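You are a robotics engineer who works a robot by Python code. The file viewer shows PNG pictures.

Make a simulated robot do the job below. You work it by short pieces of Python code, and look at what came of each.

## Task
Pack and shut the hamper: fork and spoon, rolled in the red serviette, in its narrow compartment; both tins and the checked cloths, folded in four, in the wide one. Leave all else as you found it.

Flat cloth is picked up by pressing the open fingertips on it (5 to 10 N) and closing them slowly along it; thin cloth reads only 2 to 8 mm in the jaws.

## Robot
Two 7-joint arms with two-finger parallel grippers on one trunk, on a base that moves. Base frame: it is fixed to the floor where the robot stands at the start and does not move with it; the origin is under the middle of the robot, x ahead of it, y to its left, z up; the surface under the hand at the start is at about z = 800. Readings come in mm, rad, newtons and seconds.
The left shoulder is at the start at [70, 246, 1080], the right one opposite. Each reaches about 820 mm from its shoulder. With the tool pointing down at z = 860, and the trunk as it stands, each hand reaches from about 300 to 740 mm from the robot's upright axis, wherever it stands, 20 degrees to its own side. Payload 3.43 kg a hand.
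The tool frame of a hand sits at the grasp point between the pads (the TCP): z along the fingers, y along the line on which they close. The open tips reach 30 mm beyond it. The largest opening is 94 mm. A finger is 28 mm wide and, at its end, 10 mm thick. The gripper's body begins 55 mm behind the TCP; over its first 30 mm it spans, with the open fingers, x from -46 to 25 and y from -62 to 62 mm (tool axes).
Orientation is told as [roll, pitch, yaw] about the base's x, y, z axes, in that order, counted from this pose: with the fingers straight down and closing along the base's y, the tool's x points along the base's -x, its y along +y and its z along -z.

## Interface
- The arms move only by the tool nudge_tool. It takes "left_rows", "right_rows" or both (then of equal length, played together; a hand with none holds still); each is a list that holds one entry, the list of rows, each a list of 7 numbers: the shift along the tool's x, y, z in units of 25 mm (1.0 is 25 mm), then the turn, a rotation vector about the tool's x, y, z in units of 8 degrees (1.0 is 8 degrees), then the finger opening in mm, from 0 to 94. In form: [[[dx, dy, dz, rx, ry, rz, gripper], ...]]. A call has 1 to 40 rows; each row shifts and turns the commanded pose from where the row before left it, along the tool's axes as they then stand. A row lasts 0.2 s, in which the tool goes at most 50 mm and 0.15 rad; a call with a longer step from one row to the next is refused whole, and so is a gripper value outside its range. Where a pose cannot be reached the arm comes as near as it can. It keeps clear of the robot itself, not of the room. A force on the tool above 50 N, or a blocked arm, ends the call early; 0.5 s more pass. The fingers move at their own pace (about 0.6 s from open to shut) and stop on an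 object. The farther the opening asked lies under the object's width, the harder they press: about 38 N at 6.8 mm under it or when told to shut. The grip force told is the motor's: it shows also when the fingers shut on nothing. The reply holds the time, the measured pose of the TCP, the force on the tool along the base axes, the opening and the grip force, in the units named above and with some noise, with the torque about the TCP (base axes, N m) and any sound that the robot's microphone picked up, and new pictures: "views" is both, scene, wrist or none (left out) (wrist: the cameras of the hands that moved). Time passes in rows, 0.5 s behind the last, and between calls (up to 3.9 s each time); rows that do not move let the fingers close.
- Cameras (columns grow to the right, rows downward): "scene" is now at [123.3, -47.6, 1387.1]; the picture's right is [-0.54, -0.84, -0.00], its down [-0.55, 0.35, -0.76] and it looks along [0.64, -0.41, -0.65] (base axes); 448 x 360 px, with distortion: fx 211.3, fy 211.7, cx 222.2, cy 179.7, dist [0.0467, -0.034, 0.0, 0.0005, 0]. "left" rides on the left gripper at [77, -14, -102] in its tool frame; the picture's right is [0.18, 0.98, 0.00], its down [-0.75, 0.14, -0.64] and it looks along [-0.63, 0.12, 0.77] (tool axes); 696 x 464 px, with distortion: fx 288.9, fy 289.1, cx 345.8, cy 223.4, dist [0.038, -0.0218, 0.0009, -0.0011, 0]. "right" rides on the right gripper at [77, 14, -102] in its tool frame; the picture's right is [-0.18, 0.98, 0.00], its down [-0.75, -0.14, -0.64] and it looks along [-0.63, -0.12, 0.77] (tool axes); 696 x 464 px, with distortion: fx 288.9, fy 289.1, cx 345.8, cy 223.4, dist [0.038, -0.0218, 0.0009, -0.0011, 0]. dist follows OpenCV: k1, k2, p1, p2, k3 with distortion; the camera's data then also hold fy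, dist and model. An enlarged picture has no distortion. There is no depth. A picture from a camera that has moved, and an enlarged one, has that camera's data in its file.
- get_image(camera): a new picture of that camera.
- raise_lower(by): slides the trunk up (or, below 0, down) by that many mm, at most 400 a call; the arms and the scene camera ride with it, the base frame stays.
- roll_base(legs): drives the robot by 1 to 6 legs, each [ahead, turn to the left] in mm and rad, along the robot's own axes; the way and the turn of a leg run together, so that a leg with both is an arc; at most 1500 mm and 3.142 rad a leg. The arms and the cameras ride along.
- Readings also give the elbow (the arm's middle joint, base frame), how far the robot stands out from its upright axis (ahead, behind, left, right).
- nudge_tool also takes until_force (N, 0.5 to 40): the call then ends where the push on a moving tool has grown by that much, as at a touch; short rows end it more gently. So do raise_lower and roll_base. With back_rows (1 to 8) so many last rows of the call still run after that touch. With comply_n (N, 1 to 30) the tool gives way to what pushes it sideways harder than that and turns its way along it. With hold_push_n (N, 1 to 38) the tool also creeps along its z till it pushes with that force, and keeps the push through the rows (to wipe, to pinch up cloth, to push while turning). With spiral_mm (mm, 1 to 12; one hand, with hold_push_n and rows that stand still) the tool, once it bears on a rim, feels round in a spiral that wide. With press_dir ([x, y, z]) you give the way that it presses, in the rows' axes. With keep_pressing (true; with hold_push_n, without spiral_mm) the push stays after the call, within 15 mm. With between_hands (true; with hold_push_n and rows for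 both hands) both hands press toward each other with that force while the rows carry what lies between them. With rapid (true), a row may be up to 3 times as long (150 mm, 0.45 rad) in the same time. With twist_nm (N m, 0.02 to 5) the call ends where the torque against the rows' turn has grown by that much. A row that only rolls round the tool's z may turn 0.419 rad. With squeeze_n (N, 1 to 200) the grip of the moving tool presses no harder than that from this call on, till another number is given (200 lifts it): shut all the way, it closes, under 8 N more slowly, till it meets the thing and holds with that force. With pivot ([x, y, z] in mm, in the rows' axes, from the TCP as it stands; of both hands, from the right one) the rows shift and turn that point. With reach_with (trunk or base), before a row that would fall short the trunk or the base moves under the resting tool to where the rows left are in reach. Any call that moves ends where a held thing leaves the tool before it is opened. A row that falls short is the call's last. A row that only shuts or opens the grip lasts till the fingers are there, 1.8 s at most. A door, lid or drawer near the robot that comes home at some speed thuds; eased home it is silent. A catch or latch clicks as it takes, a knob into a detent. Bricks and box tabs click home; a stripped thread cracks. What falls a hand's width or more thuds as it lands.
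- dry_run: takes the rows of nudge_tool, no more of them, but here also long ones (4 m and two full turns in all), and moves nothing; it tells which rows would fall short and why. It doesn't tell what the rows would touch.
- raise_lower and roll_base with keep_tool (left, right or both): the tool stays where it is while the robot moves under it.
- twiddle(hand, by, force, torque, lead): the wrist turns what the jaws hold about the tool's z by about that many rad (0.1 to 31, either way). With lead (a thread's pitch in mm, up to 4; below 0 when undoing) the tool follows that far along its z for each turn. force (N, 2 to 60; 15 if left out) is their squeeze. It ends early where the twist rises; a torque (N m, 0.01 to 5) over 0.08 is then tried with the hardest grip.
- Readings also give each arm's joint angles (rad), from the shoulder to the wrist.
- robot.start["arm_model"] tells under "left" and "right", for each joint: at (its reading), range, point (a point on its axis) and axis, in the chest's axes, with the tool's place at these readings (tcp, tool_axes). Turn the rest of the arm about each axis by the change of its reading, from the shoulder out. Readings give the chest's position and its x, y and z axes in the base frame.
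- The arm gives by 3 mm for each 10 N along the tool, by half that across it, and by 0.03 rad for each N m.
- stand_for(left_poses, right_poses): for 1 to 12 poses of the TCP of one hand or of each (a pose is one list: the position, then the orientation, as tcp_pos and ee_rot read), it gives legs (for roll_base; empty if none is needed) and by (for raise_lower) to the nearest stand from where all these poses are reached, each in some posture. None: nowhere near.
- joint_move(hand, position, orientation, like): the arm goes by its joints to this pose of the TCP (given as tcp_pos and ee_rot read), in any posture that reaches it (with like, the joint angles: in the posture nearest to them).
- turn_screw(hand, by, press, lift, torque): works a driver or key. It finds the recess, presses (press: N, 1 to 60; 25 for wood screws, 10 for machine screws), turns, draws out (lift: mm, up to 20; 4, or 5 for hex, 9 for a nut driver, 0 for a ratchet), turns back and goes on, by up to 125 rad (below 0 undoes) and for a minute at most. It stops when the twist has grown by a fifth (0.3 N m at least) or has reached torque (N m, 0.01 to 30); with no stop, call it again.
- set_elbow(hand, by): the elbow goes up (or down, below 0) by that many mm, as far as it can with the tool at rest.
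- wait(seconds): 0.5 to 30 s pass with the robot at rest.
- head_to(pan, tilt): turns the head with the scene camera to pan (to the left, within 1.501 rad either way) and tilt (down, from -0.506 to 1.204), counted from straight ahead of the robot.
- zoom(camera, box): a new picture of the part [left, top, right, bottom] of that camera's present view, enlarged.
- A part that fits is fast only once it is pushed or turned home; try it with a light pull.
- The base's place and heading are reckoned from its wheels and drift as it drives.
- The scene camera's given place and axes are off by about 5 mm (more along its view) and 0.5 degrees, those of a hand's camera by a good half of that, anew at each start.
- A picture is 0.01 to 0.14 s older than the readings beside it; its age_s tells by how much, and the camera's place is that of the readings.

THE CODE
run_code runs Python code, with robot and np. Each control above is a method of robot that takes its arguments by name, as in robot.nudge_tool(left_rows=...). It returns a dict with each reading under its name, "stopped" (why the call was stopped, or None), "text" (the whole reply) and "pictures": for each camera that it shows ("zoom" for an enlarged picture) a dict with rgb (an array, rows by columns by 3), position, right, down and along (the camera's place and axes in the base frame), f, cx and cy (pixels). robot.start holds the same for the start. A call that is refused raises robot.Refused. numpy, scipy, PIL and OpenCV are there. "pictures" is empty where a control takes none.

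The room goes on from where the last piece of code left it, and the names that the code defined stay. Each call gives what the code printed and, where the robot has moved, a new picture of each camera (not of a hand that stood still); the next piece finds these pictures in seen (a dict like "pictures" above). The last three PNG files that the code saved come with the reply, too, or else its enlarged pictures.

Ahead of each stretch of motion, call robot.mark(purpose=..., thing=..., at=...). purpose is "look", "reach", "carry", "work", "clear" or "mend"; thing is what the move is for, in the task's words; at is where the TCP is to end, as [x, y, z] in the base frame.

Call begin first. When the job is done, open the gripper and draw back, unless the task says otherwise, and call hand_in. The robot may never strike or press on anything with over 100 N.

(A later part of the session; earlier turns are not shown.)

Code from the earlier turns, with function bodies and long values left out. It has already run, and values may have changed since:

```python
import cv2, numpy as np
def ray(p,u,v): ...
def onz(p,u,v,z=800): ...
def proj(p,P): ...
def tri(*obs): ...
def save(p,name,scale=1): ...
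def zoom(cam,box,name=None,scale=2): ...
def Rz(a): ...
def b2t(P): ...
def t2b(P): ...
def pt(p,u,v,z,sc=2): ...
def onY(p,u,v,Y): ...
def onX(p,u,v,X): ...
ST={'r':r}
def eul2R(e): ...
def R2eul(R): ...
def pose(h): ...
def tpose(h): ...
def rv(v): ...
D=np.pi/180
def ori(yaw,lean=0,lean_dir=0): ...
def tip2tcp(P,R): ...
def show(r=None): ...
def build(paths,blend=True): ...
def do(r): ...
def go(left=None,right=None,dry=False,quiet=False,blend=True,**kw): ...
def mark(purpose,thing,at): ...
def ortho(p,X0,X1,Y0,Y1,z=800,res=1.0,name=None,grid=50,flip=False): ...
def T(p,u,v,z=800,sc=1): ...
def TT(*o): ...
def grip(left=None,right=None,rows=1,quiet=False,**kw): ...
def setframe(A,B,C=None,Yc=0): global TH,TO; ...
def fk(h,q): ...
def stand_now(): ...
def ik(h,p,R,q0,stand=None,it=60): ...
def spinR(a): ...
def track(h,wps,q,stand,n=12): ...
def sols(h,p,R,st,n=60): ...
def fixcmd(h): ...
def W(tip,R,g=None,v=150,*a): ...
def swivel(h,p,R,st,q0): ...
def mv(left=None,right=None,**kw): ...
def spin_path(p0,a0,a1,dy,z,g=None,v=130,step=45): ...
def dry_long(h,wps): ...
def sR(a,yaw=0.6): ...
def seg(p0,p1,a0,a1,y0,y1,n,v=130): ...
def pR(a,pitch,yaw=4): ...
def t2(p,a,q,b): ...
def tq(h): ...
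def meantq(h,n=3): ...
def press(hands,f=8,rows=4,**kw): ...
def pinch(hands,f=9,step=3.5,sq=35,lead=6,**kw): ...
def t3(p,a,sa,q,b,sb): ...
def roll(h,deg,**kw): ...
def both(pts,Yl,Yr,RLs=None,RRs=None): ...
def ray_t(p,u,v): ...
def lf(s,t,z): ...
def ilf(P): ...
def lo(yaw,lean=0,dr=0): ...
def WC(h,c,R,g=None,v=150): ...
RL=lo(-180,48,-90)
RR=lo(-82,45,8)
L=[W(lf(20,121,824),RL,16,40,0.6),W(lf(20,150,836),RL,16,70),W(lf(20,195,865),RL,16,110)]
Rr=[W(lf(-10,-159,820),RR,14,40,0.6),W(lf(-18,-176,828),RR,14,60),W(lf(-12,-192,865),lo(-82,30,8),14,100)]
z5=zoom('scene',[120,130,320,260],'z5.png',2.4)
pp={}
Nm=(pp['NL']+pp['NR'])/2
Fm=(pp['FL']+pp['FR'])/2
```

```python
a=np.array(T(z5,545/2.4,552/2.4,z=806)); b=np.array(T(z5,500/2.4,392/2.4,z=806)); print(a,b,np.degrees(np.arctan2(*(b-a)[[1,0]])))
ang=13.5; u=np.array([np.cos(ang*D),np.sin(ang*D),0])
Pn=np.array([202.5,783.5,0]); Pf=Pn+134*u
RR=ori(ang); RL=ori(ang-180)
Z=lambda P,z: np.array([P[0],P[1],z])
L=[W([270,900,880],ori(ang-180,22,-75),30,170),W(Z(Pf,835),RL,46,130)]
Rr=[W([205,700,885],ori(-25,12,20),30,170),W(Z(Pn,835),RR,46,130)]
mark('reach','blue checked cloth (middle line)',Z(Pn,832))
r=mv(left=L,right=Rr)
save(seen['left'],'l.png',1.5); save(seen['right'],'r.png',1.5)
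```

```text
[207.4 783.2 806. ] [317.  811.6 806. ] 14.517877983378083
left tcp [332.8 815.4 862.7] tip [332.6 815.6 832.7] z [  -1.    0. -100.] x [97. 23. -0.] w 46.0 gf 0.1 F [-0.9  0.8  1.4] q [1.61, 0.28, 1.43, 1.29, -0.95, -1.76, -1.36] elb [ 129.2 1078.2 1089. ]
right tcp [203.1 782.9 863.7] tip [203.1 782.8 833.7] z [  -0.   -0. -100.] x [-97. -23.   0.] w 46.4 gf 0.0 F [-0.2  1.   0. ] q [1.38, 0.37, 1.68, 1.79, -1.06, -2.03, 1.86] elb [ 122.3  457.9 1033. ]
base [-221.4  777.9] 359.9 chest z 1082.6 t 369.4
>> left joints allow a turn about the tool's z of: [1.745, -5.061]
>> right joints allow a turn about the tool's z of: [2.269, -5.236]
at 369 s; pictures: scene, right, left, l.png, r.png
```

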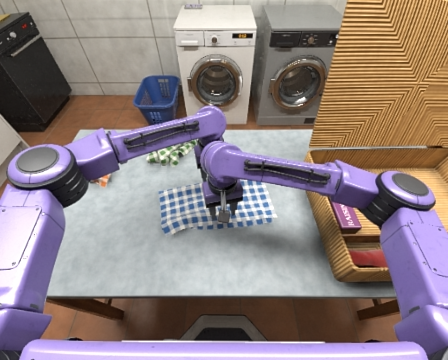

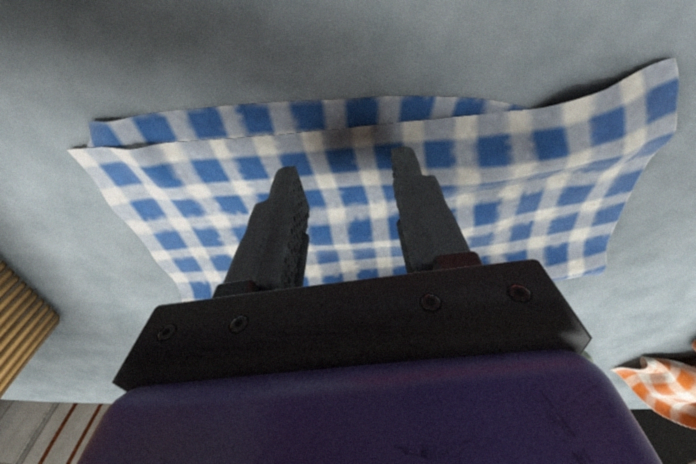

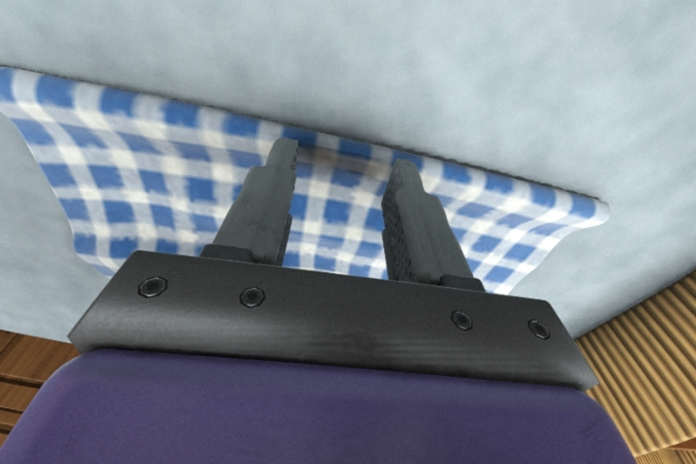

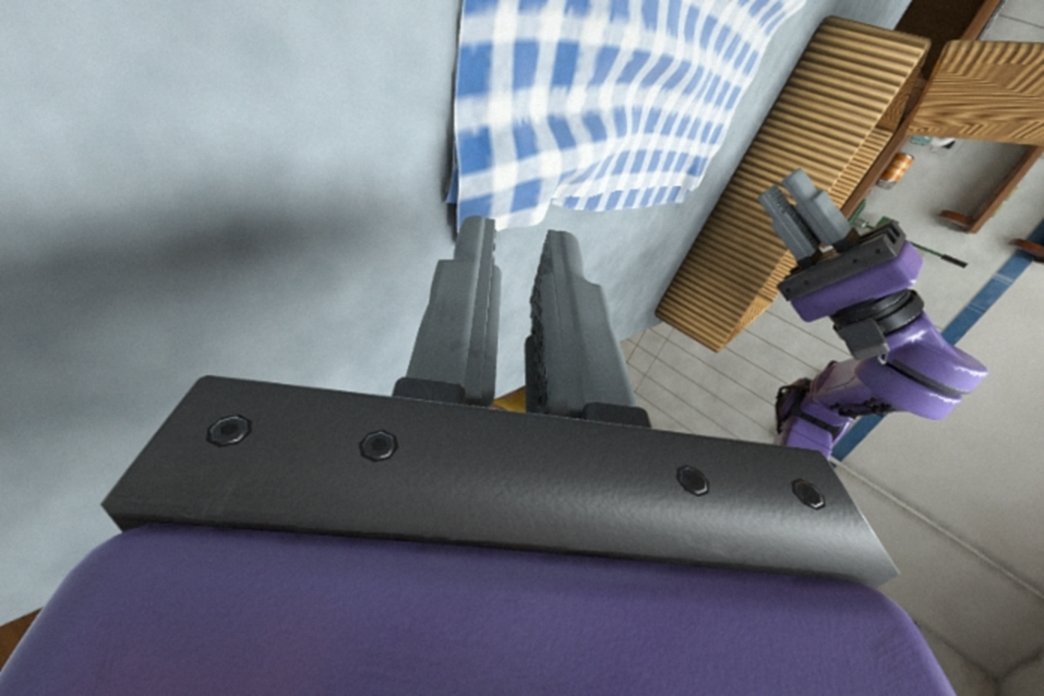

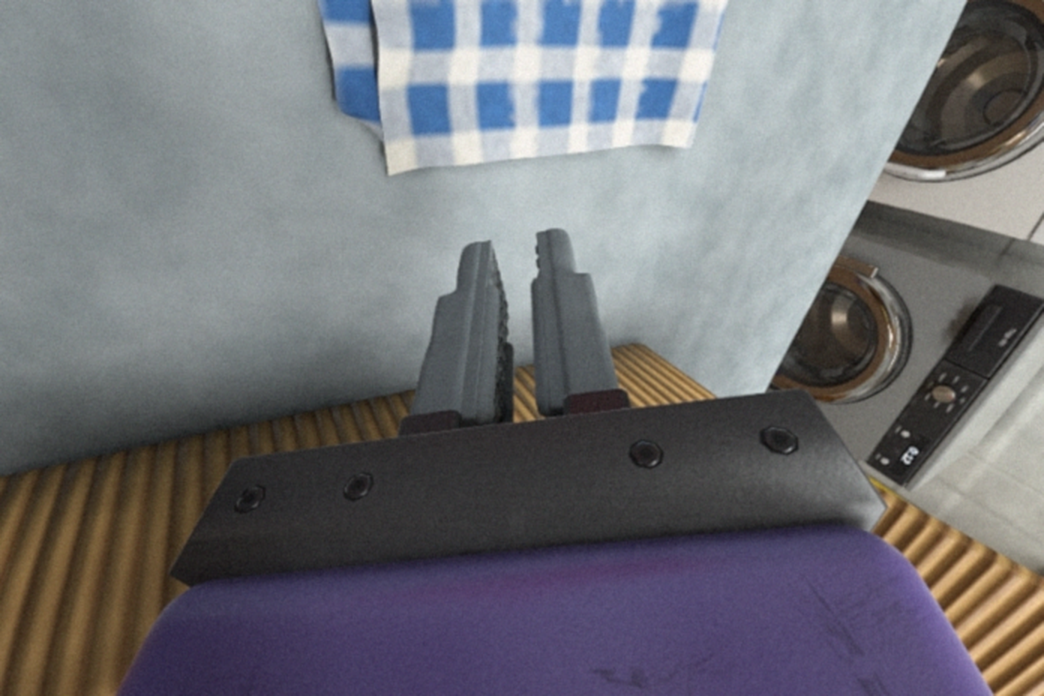

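```python
pr=seen['right']; pl=seen['left']
def rel(P,P0): 
    d=np.array(P)-P0; return np.array([d@u,d@np.array([-u[1],u[0],0])])
for n,uv,z in [('NR',(68,150),803),('NL',(676,58),805),('up',(345,128),805),('lo',(345,97),802),('mid',(327,157),805)]:
    print(n,rel(T(pr,*uv,z=z),Pn))
for n,uv,z in [('FR',(610,207),806),('FL',(0,66),806),('F',(345,137),808)]:
    print(n,rel(T(pl,*uv,z=z),Pf))
print(rel(T(pr,606,272,z=805),Pf), rel(T(pr,178,298,z=805),Pf))
```

```text
NR [ -29.7 -164.8]
NL [-18.7 166.7]
up [-13.9   0.9]
lo [-29.4   3.8]
mid [  1.7 -13.2]
FR [  -5.9 -179.9]
FL [ 13.9 177.8]
F [10.4  3.9]
[ 11.8 189.8] [ -19.6 -178.5]
at 369 s; pictures: none, as the robot has not moved
```

```python
mark('work','blue checked cloth (pinch middle line)',Z(Pn,832))
r=mv(left=[W(Z(Pf-u*1,804),RL,46,70)],right=[W(Z(Pn-u*1,804),RR,46,70)])
r=pinch(['left','right'])
```

```text
left tcp [331.9 815.  832.2] tip [331.7 815.1 802.2] z [  -1.    0. -100.] x [97. 23. -0.] w 46.0 gf 0.1 F [-0.4  0.1  1.7] q [1.57, 0.27, 1.4, 1.28, -1.01, -1.7, -1.39] elb [ 129.1 1076.  1075. ]
right tcp [202.4 781.9 833.5] tip [202.5 781.8 803.5] z [   0.   -0. -100.] x [-97. -23.   0.] w 46.4 gf 0.1 F [-1.1  0.8  0.2] q [1.32, 0.37, 1.67, 1.78, -1.15, -1.99, 1.83] elb [ 118.3  457.1 1013. ]
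base [-221.4  777.9] 359.9 chest z 1081.4 t 370.8
>> left joints allow a turn about the tool's z of: [1.745, -5.061]
>> right joints allow a turn about the tool's z of: [2.094, -5.236]
left tcp [330.7 815.9 831.8] tip [330.9 815.8 801.8] z [   1.   -0. -100.] x [97. 24.  0.] w 6.5 gf 20.4 F [-0.4  0.2  9.8] q [1.57, 0.28, 1.39, 1.29, -1.01, -1.67, -1.4] elb [ 128.7 1079.1 1077. ]
right tcp [203.3 781.8 832.1] tip [202.1 781.8 802.1] z [  -4.    0. -100.] x [-97. -23.   4.] w 3.4 gf 10.0 F [0.7 1.1 8.4] q [1.33, 0.36, 1.65, 1.75, -1.11, -1.97, 1.79] elb [ 119.7  458.9 1017. ]
base [-221.4  777.9] 359.9 chest z 1081.4 t 380.8
>> left_mean force: [0.19, -0.77, 8.58]
>> right_mean force: [-0.52, -0.36, 8.76]
>> left joints allow a turn about the tool's z of: [1.745, -5.236]
>> right joints allow a turn about the tool's z of: [2.269, -5.061]
at 381 s; pictures: scene, right, left
```

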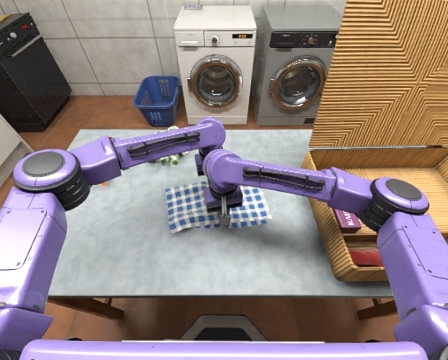

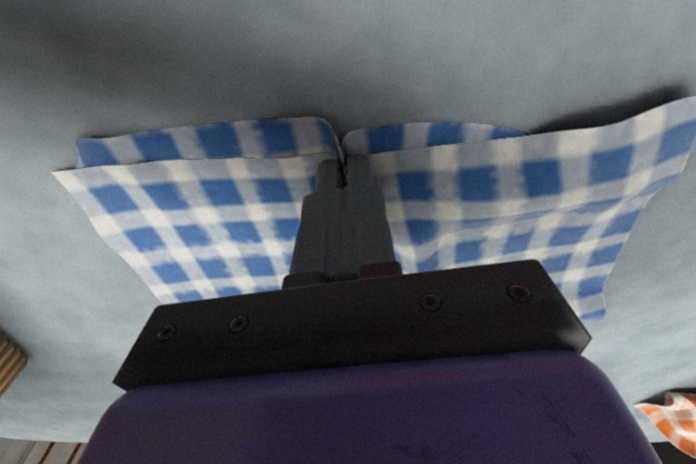

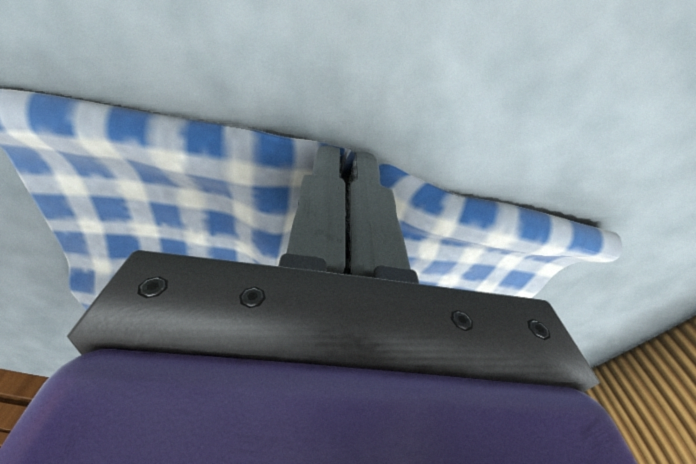

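```python
grip(left=0,right=0,rows=2,quiet=True)
fixcmd('left'); fixcmd('right')
mark('work','blue checked cloth (second fold)',Z(Pn,1030))
r=mv(left=[W(Z(Pf-u,830),RL,0,60),W(Z(Pf-u,1000),RL,0,120)],right=[W(Z(Pn-u,830),RR,0,60),W(Z(Pn-u,1000),RR,0,120)])
print(r['text'])
```

```text
left tcp [ 332.2  815.5 1027.6] tip [332.3 815.5 997.6] z [   0.   -0. -100.] x [97. 23.  0.] w 1.9 gf 37.9 F [-0.6  0.1  0. ] q [1.91, 0.25, 1.46, 1.2, -0.56, -2.05, -1.28] elb [ 114.7 1069.1 1176. ]
right tcp [ 204.   783.2 1028.1] tip [203.8 783.3 998.1] z [  -1.    0. -100.] x [-97. -23.   1.] w 3.0 gf 7.7 F [-0.   0.3 -0.4] q [1.79, 0.34, 1.72, 1.7, -0.55, -2.2, 1.94] elb [ 121.1  465.1 1147. ]
base [-221.4  777.9] 359.9 chest z 1082.1 t 384.1
>> left joints allow a turn about the tool's z of: [2.269, -4.712]
>> right joints allow a turn about the tool's z of: [2.269, -5.411]
clock: 384.1
left_tcp_pos: [549.7, -553.5, 1027.6]
left_ee_rot: [0.002, 0.002, -0.216]
left_wrist_force: [0.5, -0.4, 0.0]
left_torque: [0.06, 0.05, -0.02]
left_grip_width: 1.9
left_gripper_force: 37.9
left_joint angles: [1.913, 0.246, 1.461, 1.203, -0.564, -2.051, -1.276]
left_elbow: [637.0, -876.0, 1176.0]
right_tcp_pos: [679.3, -579.5, 1028.1]
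right_ee_rot: [0.003, 0.007, 2.93]
right_wrist_force: [-0.1, -0.3, -0.4]
right_torque: [0.04, 0.01, -0.01]
right_grip_width: 3.0
right_gripper_force: 7.7
right_joint angles: [1.789, 0.339, 1.723, 1.695, -0.552, -2.199, 1.944]
right_elbow: [891.0, -328.0, 1147.0]
left joints allow a turn about the tool's z of: [2.269, -4.712]
right joints allow a turn about the tool's z of: [2.269, -5.411]
trunk travel left (down, up): [-662.0, 178.0]
robot x, y, heading: [1065.7, -757.7, 2.696]
stands out: [660.0, 270.0, 360.0, 380.0]
chest position: [1069.0, -760.2, 1082.1]
chest axes: [[-0.9051, 0.4252, -0.0002], [-0.4252, -0.9051, -0.0001], [-0.0002, 0.0, 1.0]]
head pan, tilt: [0.0, 0.901]
at 384 s; pictures: scene, right, left
```

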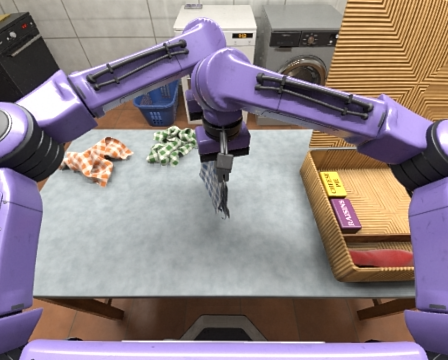

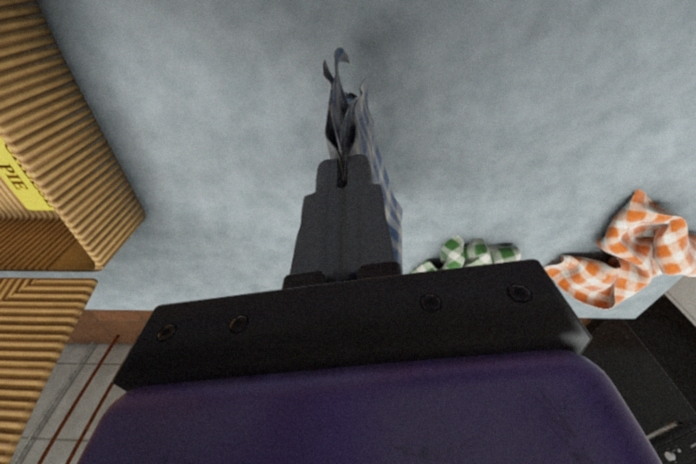

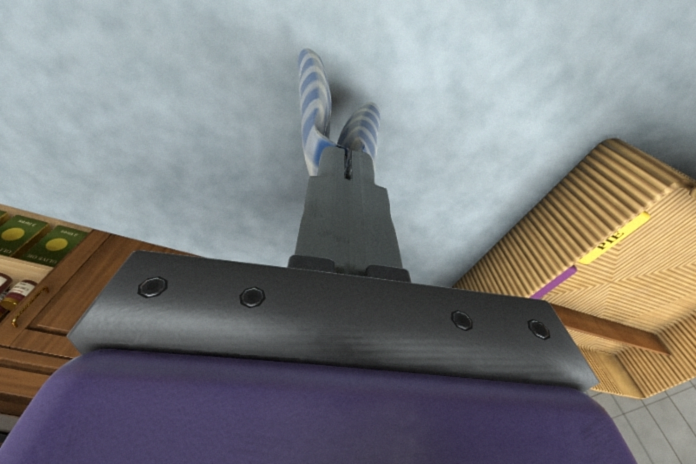

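```python
z5=zoom('scene',[180,140,260,230],'z5.png',1.6)
r=ST['r']; qL=np.array(r['left_joint angles']); qR=np.array(r['right_joint angles'])
def path_pk(Yc,sep=134,zf=815):
    pts=[(300,1060,10),(340,975,15),(335,945,18),(275,880,22),(200,zf+5,25)]
    return [(tip2tcp([X,Yc+sep/2,z],ori(-90,l,0)),ori(-90,l,0)) for X,z,l in pts],[(tip2tcp([X,Yc-sep/2,z],ori(90,l,0)),ori(90,l,0)) for X,z,l in pts]
for hd,ah in [(-30,0),(-40,0),(-45,0),(-40,80),(-50,80),(-50,120),(-35,100)]:
    st=(-221+ah*np.cos(hd*D),778+ah*np.sin(hd*D),hd,1082)
    Lp,Rp=path_pk(320)
    ql,e,_=ik('left',*Lp[0],qL,st); qr,e2,_=ik('right',*Rp[0],qR,st)
    print(hd,ah,np.round(st[:2]),'L',[(round(o[1],3),round(o[0][3],2)) for o in track('left',Lp,ql,st)],'R',[(round(o[1],3),round(o[0][3],2)) for o in track('right',Rp,qr,st)])
```

```text
-30 0 [-221.  778.] L [(np.float64(0.365), np.float64(0.29)), (np.float64(0.098), np.float64(0.33)), (np.float64(0.06), np.float64(0.6)), (np.float64(0.001), np.float64(0.87))] R [(np.float64(0.066), np.float64(0.36)), (np.float64(0.044), np.float64(0.48)), (np.float64(0.001), np.float64(1.19)), (np.float64(0.001), np.float64(1.58))]
-40 0 [-221.  778.] L [(np.float64(0.02), np.float64(0.06)), (np.float64(0.054), np.float64(0.06)), (np.float64(0.238), np.float64(0.06)), (np.float64(0.472), np.float64(0.06))] R [(np.float64(0.262), np.float64(0.06)), (np.float64(0.222), np.float64(0.06)), (np.float64(0.127), np.float64(0.06)), (np.float64(0.288), np.float64(0.06))]
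-45 0 [-221.  778.] L [(np.float64(0.0), np.float64(0.82)), (np.float64(0.0), np.float64(0.94)), (np.float64(0.0), np.float64(1.2)), (np.float64(0.0), np.float64(1.32))] R [(np.float64(0.313), np.float64(0.41)), (np.float64(0.279), np.float64(0.41)), (np.float64(0.18), np.float64(0.55)), (np.float64(0.001), np.float64(1.21))]
-40 80 [-160.  727.] L [(np.float64(0.0), np.float64(1.22)), (np.float64(0.0), np.float64(1.3)), (np.float64(0.0), np.float64(1.47)), (np.float64(0.0), np.float64(1.54))] R [(np.float64(0.001), np.float64(0.7)), (np.float64(0.0), np.float64(0.9)), (np.float64(0.001), np.float64(1.4)), (np.float64(0.001), np.float64(1.75))]
-50 80 [-170.  717.] L [(np.float64(0.0), np.float64(1.5)), (np.float64(0.0), np.float64(1.57)), (np.float64(0.0), np.float64(1.72)), (np.float64(0.0), np.float64(1.78))] R [(np.float64(0.165), np.float64(0.12)), (np.float64(0.152), np.float64(0.11)), (np.float64(0.01), np.float64(1.09)), (np.float64(0.001), np.float64(1.52))]
-50 120 [-144.  686.] L [(np.float64(0.0), np.float64(1.69)), (np.float64(0.0), np.float64(1.75)), (np.float64(0.0), np.float64(1.88)), (np.float64(0.0), np.float64(1.92))] R [(np.float64(0.001), np.float64(0.47)), (np.float64(0.0), np.float64(0.77)), (np.float64(0.001), np.float64(1.33)), (np.float64(0.001), np.float64(1.71))]
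-35 100 [-139.  721.] L [(np.float64(0.0), np.float64(1.17)), (np.float64(0.0), np.float64(1.25)), (np.float64(0.0), np.float64(1.42)), (np.float64(0.0), np.float64(1.48))] R [(np.float64(0.001), np.float64(1.1)), (np.float64(0.0), np.float64(1.23)), (np.float64(0.001), np.float64(1.63)), (np.float64(0.001), np.float64(1.93))]
at 386 s; pictures: z5.png
```

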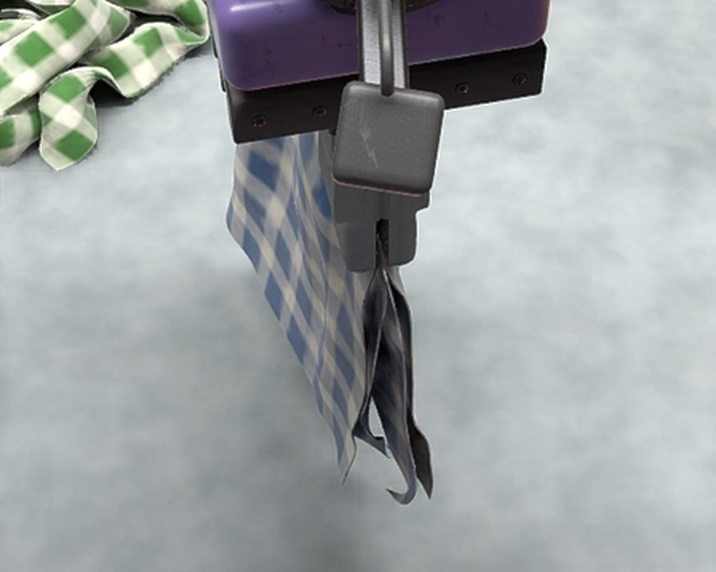

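```python
def path_pk(Yc,sep=134,pts=None):
    return [(tip2tcp([X,Yc+sep/2,z],ori(-90,l,0)),ori(-90,l,0)) for X,z,l in pts],[(tip2tcp([X,Yc-sep/2,z],ori(90,l,0)),ori(90,l,0)) for X,z,l in pts]
pts=[(280,1070,40),(345,985,45),(340,950,45),(280,885,38),(205,820,25)]
for hd in (-28,-31,-34,-37):
    st=(-221,778,hd,1082)
    Lp,Rp=path_pk(318,pts=pts)
    ql,e,_=ik('left',*Lp[0],np.array([1.9,0.3,1.4,1.2,-0.5,-1.5,0.3]),st); qr,e2,_=ik('right',*Rp[0],np.array([1.8,0.34,1.7,1.2,-0.55,-1.5,-0.5]),st)
    tL=track('left',Lp,ql,st); tR=track('right',Rp,qr,st)
    print(hd,'L',[(float(round(o[1],3)),float(round(o[0][3],2))) for o in tL],'R',[(float(round(o[1],3)),float(round(o[0][3],2))) for o in tR])
    print('   ',np.round(tL[1][0],2).tolist(),tL[1][2],np.round(tR[1][0],2).tolist(),tR[1][2])
```

```text
-28 L [(0.087, 0.6), (0.033, 0.62), (0.024, 0.73), (0.016, 0.82)] R [(0.0, 1.24), (0.0, 1.28), (0.0, 1.47), (0.0, 1.59)]
    [1.62, -0.37, 1.57, 0.62, -1.74, -1.83, 0.49] [ 122.5  724.3 1094.7] [1.56, 0.74, 1.66, 1.28, -1.38, -1.01, -1.24] [-150.2  264.8 1081.4]
-31 L [(0.002, 0.61), (0.0, 0.67), (0.0, 0.82), (0.0, 0.88)] R [(0.0, 1.15), (0.0, 1.2), (0.0, 1.4), (0.0, 1.53)]
    [1.7, -0.31, 1.39, 0.67, -1.54, -1.81, 0.54] [ 133.   716.8 1110.7] [1.55, 0.64, 1.67, 1.2, -1.36, -1.01, -1.28] [-149.5  274.9 1080.4]
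-34 L [(0.0, 0.77), (0.0, 0.81), (0.0, 0.94), (0.0, 0.99)] R [(0.001, 1.06), (0.0, 1.11), (0.0, 1.33), (0.0, 1.46)]
    [1.95, -0.3, 0.89, 0.81, -1.08, -1.58, 0.57] [ 128.8  710.8 1165.1] [1.55, 0.53, 1.68, 1.11, -1.34, -1.01, -1.32] [-148.5  286.7 1080.3]
-37 L [(0.0, 0.9), (0.0, 0.94), (0.0, 1.04), (0.0, 1.08)] R [(0.001, 0.95), (0.0, 1.01), (0.0, 1.25), (0.0, 1.39)]
    [1.99, -0.2, 0.88, 0.94, -1.1, -1.58, 0.63] [ 144.1  710.3 1178.4] [1.55, 0.42, 1.68, 1.01, -1.31, -1.01, -1.38] [-146.7  300.6 1080.9]
at 386 s; pictures: none, as the robot has not moved
```

```python
def pair(c,ang,lean,sep=134,v=150,g=None):
    """c: centre of the two tips; ang: direction right->left hand; lean toward ang-90"""
    uu=np.array([np.cos(ang*D),np.sin(ang*D),0]); c=np.array(c,float)
    return W(c+uu*sep/2,ori(ang-180,lean,ang-90),g,v),W(c-uu*sep/2,ori(ang,lean,ang-90),g,v)
def pairs(lst,**kw):
    o=[pair(*a,**kw) for a in lst]; return dict(left=[a for a,b in o],right=[b for a,b in o])
c0=(Pn+Pf)/2-u
seq=[((c0[0]+(334-c0[0])*k,c0[1]+(704-c0[1])*k,1000+80*min(1,k*1.5)),13.5+(122-13.5)*k,28*k**1.5) for k in (0.25,0.5,0.75,1)]
a=pairs(seq)
mark('carry','blue checked cloth',a['right'][-1][0])
r=mv(**a)
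z5=zoom('scene',[170,70,330,210],'z5.png',2)
```

```text
left tcp [ 287.8  754.7 1104.9] tip [ 299.6  762.  1078.4] z [ 40.  25. -88.] x [-53.  85.   0.] w 1.9 gf 37.8 F [ 0.3 -0.6  2. ] q [2.5, -0.05, 1.03, 1.36, -0.49, -1.71, 0.62] elb [  27.6  986.7 1304. ]
right tcp [ 360.8  639.3 1102.9] tip [ 372.6  646.7 1076.3] z [ 39.  25. -89.] x [ 53. -85.  -0.] w 3.0 gf 7.7 F [-1.9  2.8  0. ] q [1.53, 0.63, 2.17, 1.58, -1.06, -2.09, -0.54] elb [  95.4  384.2 1090. ]
base [-221.4  777.9] 359.9 chest z 1082.9 t 389.8
>> left joints allow a turn about the tool's z of: [4.363, -1.92]
>> right joints allow a turn about the tool's z of: [3.84, -2.618]
at 390 s; pictures: scene, right, left, z5.png
```

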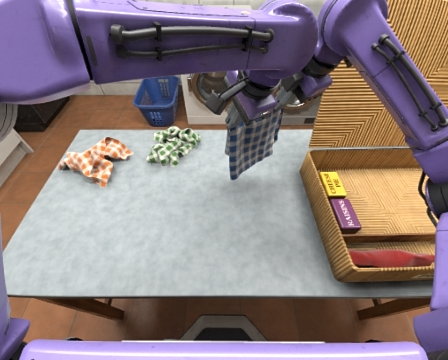

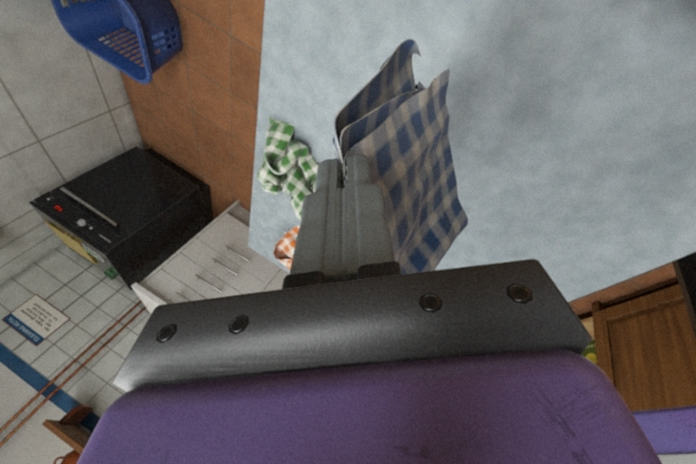

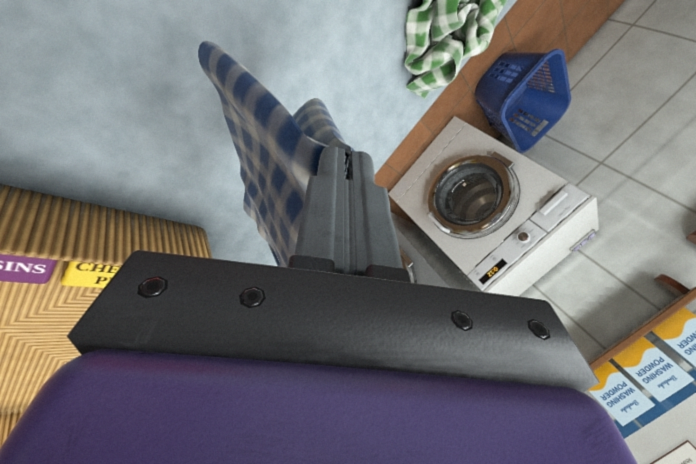

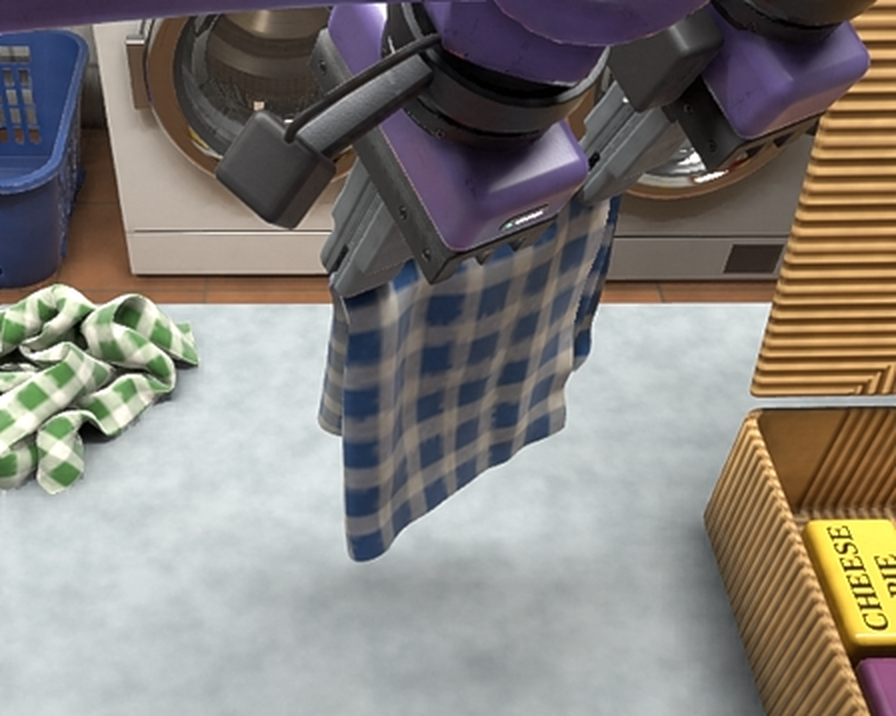

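```python
mark('carry','blue checked cloth',[180,335,1103])
r=do(robot.roll_base(legs=[[0,-35*D]])); ST['cmd']={}; show()
ps=r['pictures']['scene']; save(ps,'s.png',2.4)
print('rim corners expected', proj(ps,[t2b([400,515,895]),t2b([35,515,895]),t2b([35,38,895]),t2b([400,38,895]),t2b([0,700,800]),t2b([0,300,800])])*2.4)
```

```text
left tcp [ 184.1  468.  1104.3] tip [ 198.1  467.4 1077.8] z [ 47.  -2. -88.] x [  4. 100.   0.] w 1.9 gf 38.1 F [-1.  -0.6  1.9] q [2.5, -0.05, 1.03, 1.36, -0.49, -1.71, 0.62] elb [ 101.2  806.8 1304. ]
right tcp [ 179.3  332.  1102.9] tip [ 193.2  331.4 1076.3] z [ 46.  -2. -89.] x [  -4. -100.    0.] w 3.0 gf 8.9 F [-0.1  2.5  0. ] q [1.54, 0.63, 2.16, 1.58, -1.06, -2.09, -0.54] elb [-183.1  271.4 1091. ]
base [-225.1  779.8] 325.8 chest z 1082.9 t 392.6
rim corners expected [[437.8 342.1]
 [602.9 541. ]
 [882.2 358.2]
 [686.1 235.5]
 [471.7 706.4]
 [743.8 509.2]]
at 393 s; pictures: scene, right, left, s.png
```

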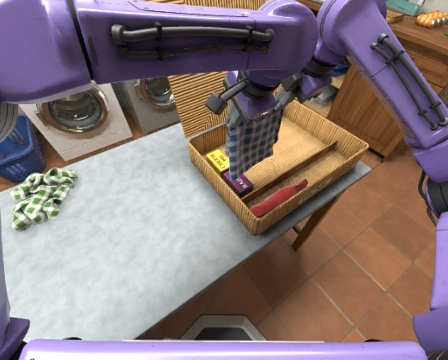

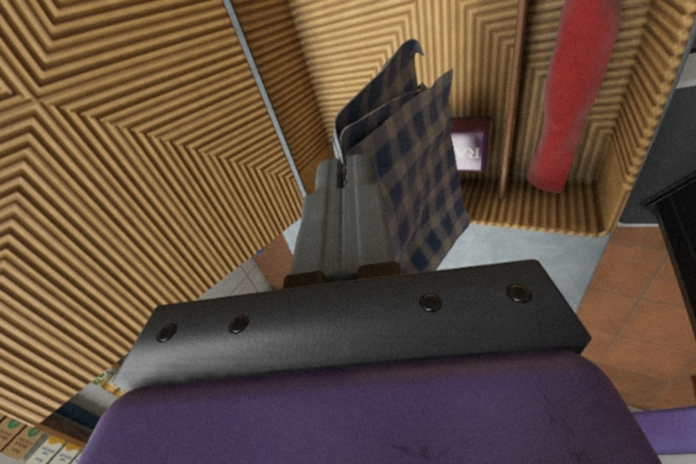

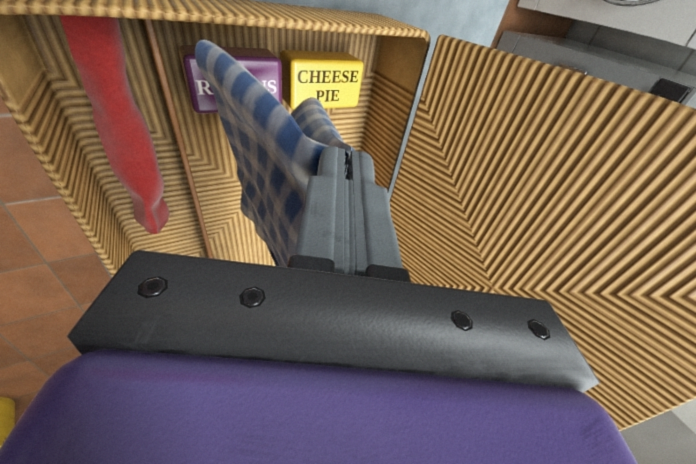

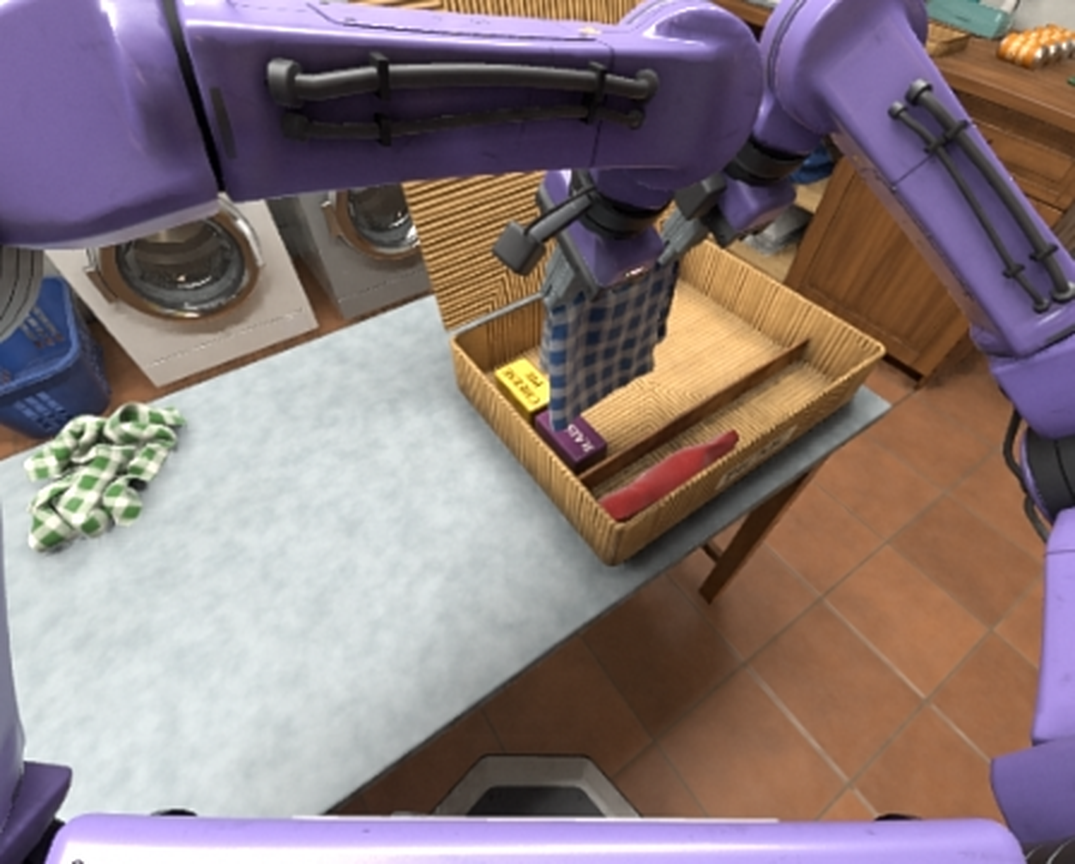

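```python
pl=seen['left']; pr=seen['right']
for n,uv,z in [('rim BL',(450,335),895),('rim FL',(614,535),895),('rim FR',(886,347),895),('edge',(400,765),800),('edge',(700,548),800),('corner',(890,406),800),('div',(585,476),860),('div',(806,341),860)]:
    print(n,T(ps,uv[0]/2.4,uv[1]/2.4,z=z))
print('tin corner tri',t3(ps,(496,376),2.4,pl,(366,56),1), t3(ps,(607,444),2.4,pl,(193,113),1))
for n,uv,z in [('rim BL',(430,33),895),('hinge',(391,190),900),('div',(152,20),860),('div',(212,255),860),('tin',(360,108),850),('tin',(193,112),850)]:
    print('L',n,T(pl,*uv,z=z))
for n,uv,z in [('rim FL',(609,236),895),('div',(503,195),860),('div',(524,5),860),('hinge',(226,3),900),('hinge',(303,195),900),('tin',(489,119),850)]:
    print('R',n,T(pr,*uv,z=z))
print('cloth bottom L',t3(ps,(560,430),2.4,pl,(206,42),1),'R',t3(ps,(654,370),2.4,pr,(449,70),1))
```

```text
rim BL [403.5 493.8 895. ]
rim FL [ 33.9 501.2 895. ]
rim FR [ 45.  14. 895.]
edge [ -4.4 780.  800. ]
edge [ -7.  385.2 800. ]
corner [ -0.8 -11.7 800. ]
div [124.8 465.  860. ]
div [130.7  47.6 860. ]
tin corner tri (array([323.7, 475.1, 872.8]), [6.3, 6.3]) (array([142.5, 418.8, 869.6]), [1.0, 1.0])
L rim BL [393.  509.1 895. ]
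L hinge [401.1 299.7 900. ]
L div [126.9 493.1 860. ]
L div [131.4 206.4 860. ]
L tin [348.5 411.4 850. ]
L tin [144. 413. 850.]
R rim FL [ 30.3 500.8 895. ]
R div [127.7 486.6 860. ]
R div [131.3 299.2 860. ]
R hinge [410.5 241.2 900. ]
R hinge [405.4 489.2 900. ]
R tin [151.  396.8 850. ]
cloth bottom L (array([154. , 491.1, 936.1]), [5.1, 5.1]) R (array([174.8, 324.8, 920.8]), [1.8, 1.8])
at 393 s; pictures: none, as the robot has not moved
```

```python
Yc=304
a=pairs([((260,Yc+8,1070),90,38),((338,Yc,1020),90,45),((340,Yc,968),90,45)],v=130)
for h in('left','right'):
    dry_long(h,a[h]+pairs([((300,Yc,935),90,42),((250,Yc,880),90,35),((200,Yc,822),90,25)])[h])
mark('carry','blue checked cloth',a['right'][-1][0])
r=mv(**a)
z5=zoom('scene',[170,70,330,210],'z5.png',2)
```

```text
['left hand would fall short: row 1, 2, 3, 4, 5, 6 (row 1: the arm would meet the other arm; short by 46.0 mm and 0.07 rad; another posture of the arm reaches the last pose; with reach_with the robot looks for a place from which the rows are in reach)']
['every row is in reach']
left tcp [318.5 371.3 989.4] tip [339.6 371.2 968.1] z [ 70.  -0. -71.] x [  0. 100.  -0.] w 1.9 gf 38.3 F [-1.6  0.3  2.8] q [1.8, -0.3, 1.2, 0.64, -1.33, -1.74, 0.52] elb [ 125.6  702.1 1134. ]
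right tcp [318.8 237.3 989.3] tip [340.  237.3 968.1] z [ 71.  -0. -71.] x [  -0. -100.   -0.] w 3.0 gf 7.7 F [0.5 3.1 0.8] q [1.39, 0.43, 2.08, 1.01, -1.52, -1.24, -1.35] elb [-136.5  301.4 1048. ]
base [-225.1  779.8] 325.8 chest z 1082.9 t 397.1
>> left joints allow a turn about the tool's z of: [3.491, -2.443]
>> right joints allow a turn about the tool's z of: [4.363, -1.571]
at 397 s; pictures: scene, right, left, z5.png
```

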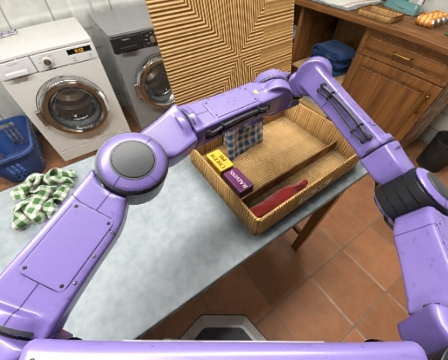

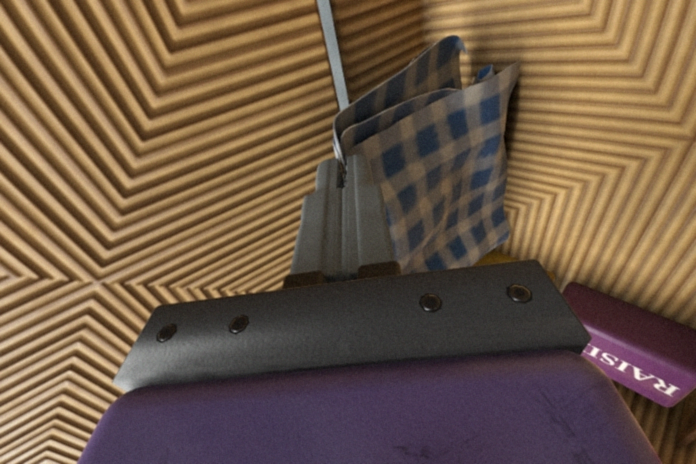

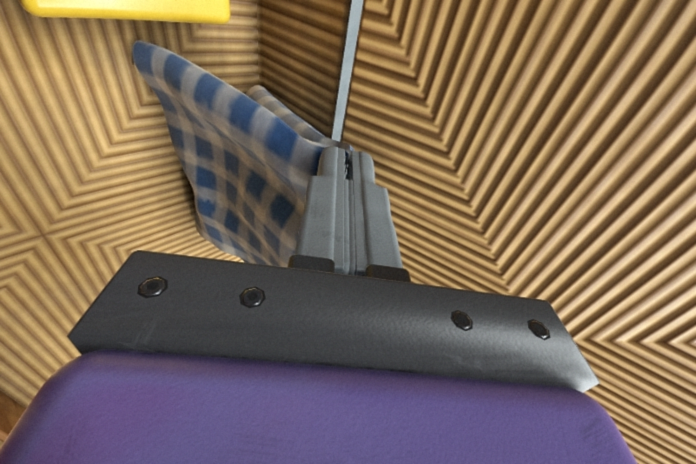

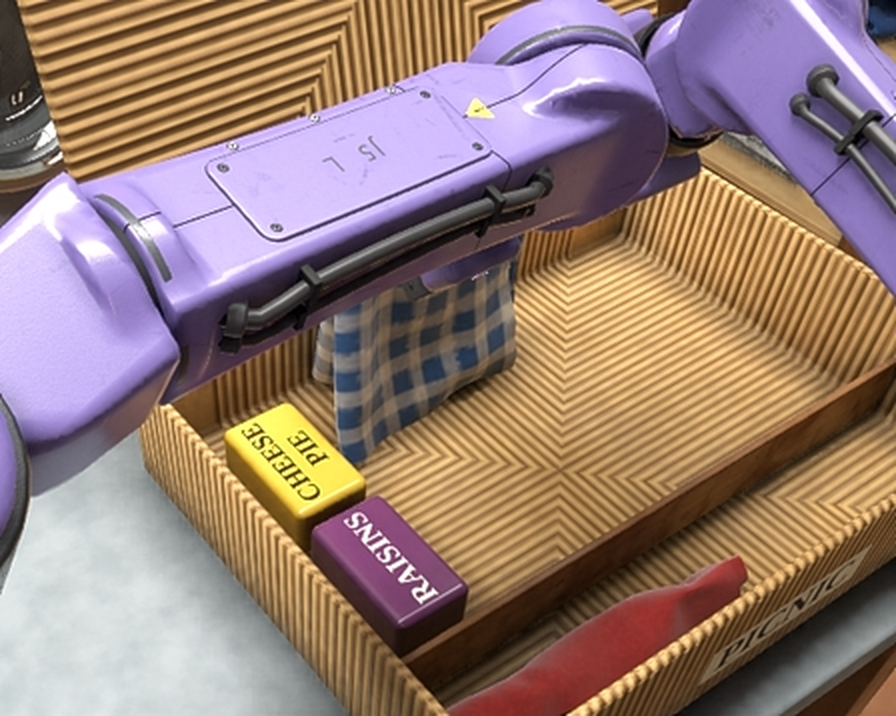

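```python
pl=seen['left']; pr=seen['right']
print('near L',t3(pl,(137,42),1,z5,(350,465),2),'far L',t3(pl,(255,88),1,z5,(318,380),2))
print('near R',t3(pr,(519,66),1,z5,(516,362),2), T(pr,519,66,z=812),'far R',T(pr,458,37,z=812))
print('tin',t3(pl,(30,12),1,z5,(365,482),2),T(pl,30,15,z=855),T(pl,228,22,z=855))
```

```text
near L (array([294.8, 394.1, 825. ]), [3.8, 3.8]) far L (array([364.9, 370.4, 838.6]), [1.9, 1.9])
near R (array([313.5, 224.5, 822.3]), [2.2, 2.2]) [319.2 228.4 812. ] far R [365.9 208.8 812. ]
tin (array([249.6, 414.2, 860.6]), [2.3, 2.3]) [250.8 414.  855. ] [339.2 416.1 855. ]
at 397 s; pictures: none, as the robot has not moved
```

```python
Yc=303
a=pairs([((380,Yc,966),90,55),((374,Yc,950),90,54),((335,Yc,940),90,48),((290,Yc,912),90,40)],v=80)
mark('carry','blue checked cloth',pairs([((205,Yc,822),90,25)])['right'][0][0])
r=mv(**a)
z5=zoom('scene',[170,70,330,210],'z5.png',2)
```

```text
left tcp [271.3 370.5 935.6] tip [290.7 370.5 912.7] z [ 65.  -0. -76.] x [  0. 100.  -0.] w 1.9 gf 37.8 F [-0.6  0.5  2.1] q [1.77, -0.29, 1.19, 0.79, -1.29, -1.76, 0.67] elb [ 130.6  703.3 1124. ]
right tcp [270.7 236.4 934.6] tip [290.  236.3 911.7] z [ 65.  -0. -76.] x [  -0. -100.    0.] w 3.0 gf 8.1 F [0.8 2.7 0.8] q [1.28, 0.59, 2.05, 1.24, -1.52, -1.26, -1.27] elb [-179.8  280.7 1021. ]
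base [-225.1  779.8] 325.8 chest z 1082.1 t 400.0
>> left joints allow a turn about the tool's z of: [3.665, -2.269]
>> right joints allow a turn about the tool's z of: [4.189, -1.745]
at 400 s; pictures: scene, right, left, z5.png
```

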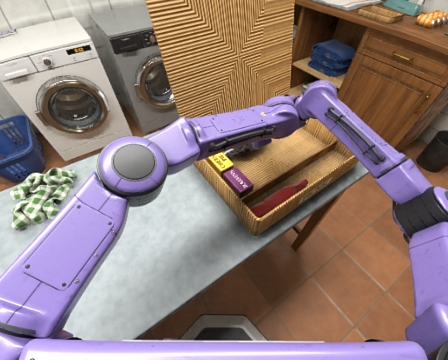

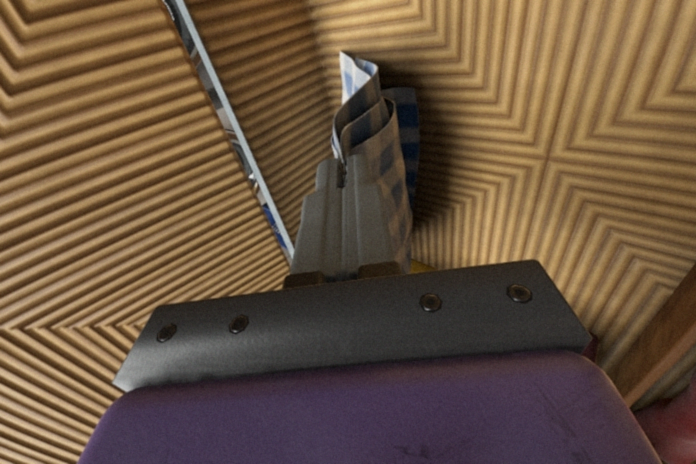

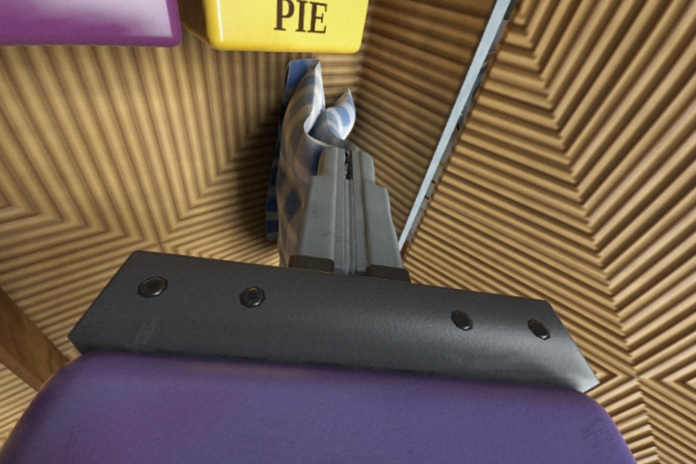

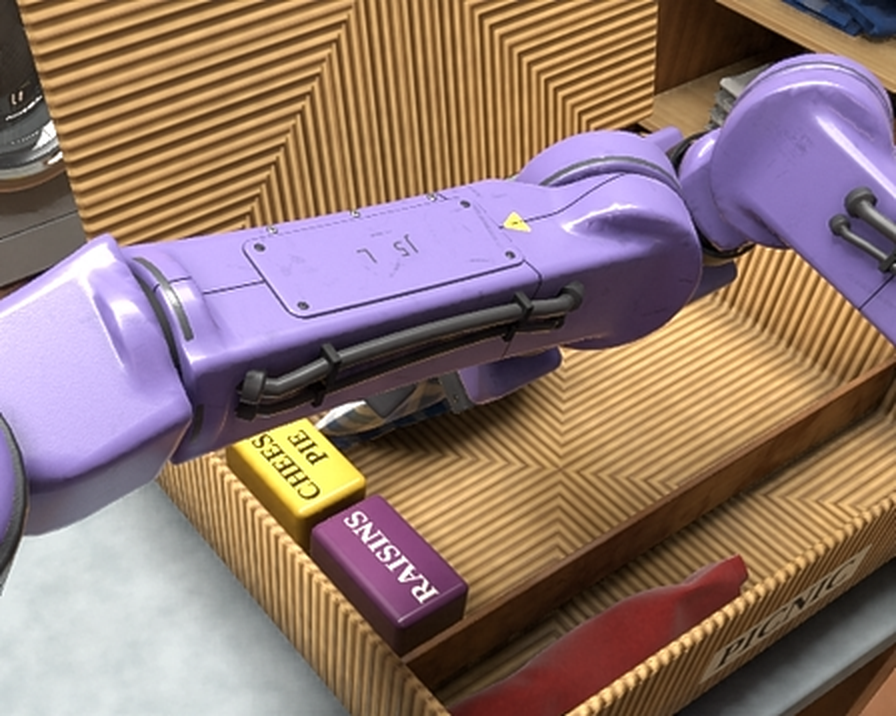

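```python
pl=seen['left']; pr=seen['right']
for n,uv,z in [('hem',(415,88),809),('hem',(420,170),809),('hem2',(385,90),809),('far',(343,52),812),('far',(378,68),812)]: print('R',n,T(pr,*uv,z=z))
for n,uv,z in [('hem',(288,62),809),('hem',(266,238),809),('bend',(320,60),815),('far',(350,90),815)]: print('L',n,T(pl,*uv,z=z))
z6=zoom('right',[290,30,470,250],'z6.png',1.5); z7=zoom('left',[220,30,400,250],'z7.png',1.5)
```

```text
R hem [308.3 226.4 809. ]
R hem [305.8 293.2 809. ]
R hem2 [334.4 228.6 809. ]
R far [368.3 200.9 812. ]
R far [336.7 212.3 812. ]
L hem [317.5 397.3 809. ]
L hem [301.6 234.2 809. ]
L bend [340.3 400.6 815. ]
L far [375.3 378.6 815. ]
at 400 s; pictures: z6.png, z7.png
```

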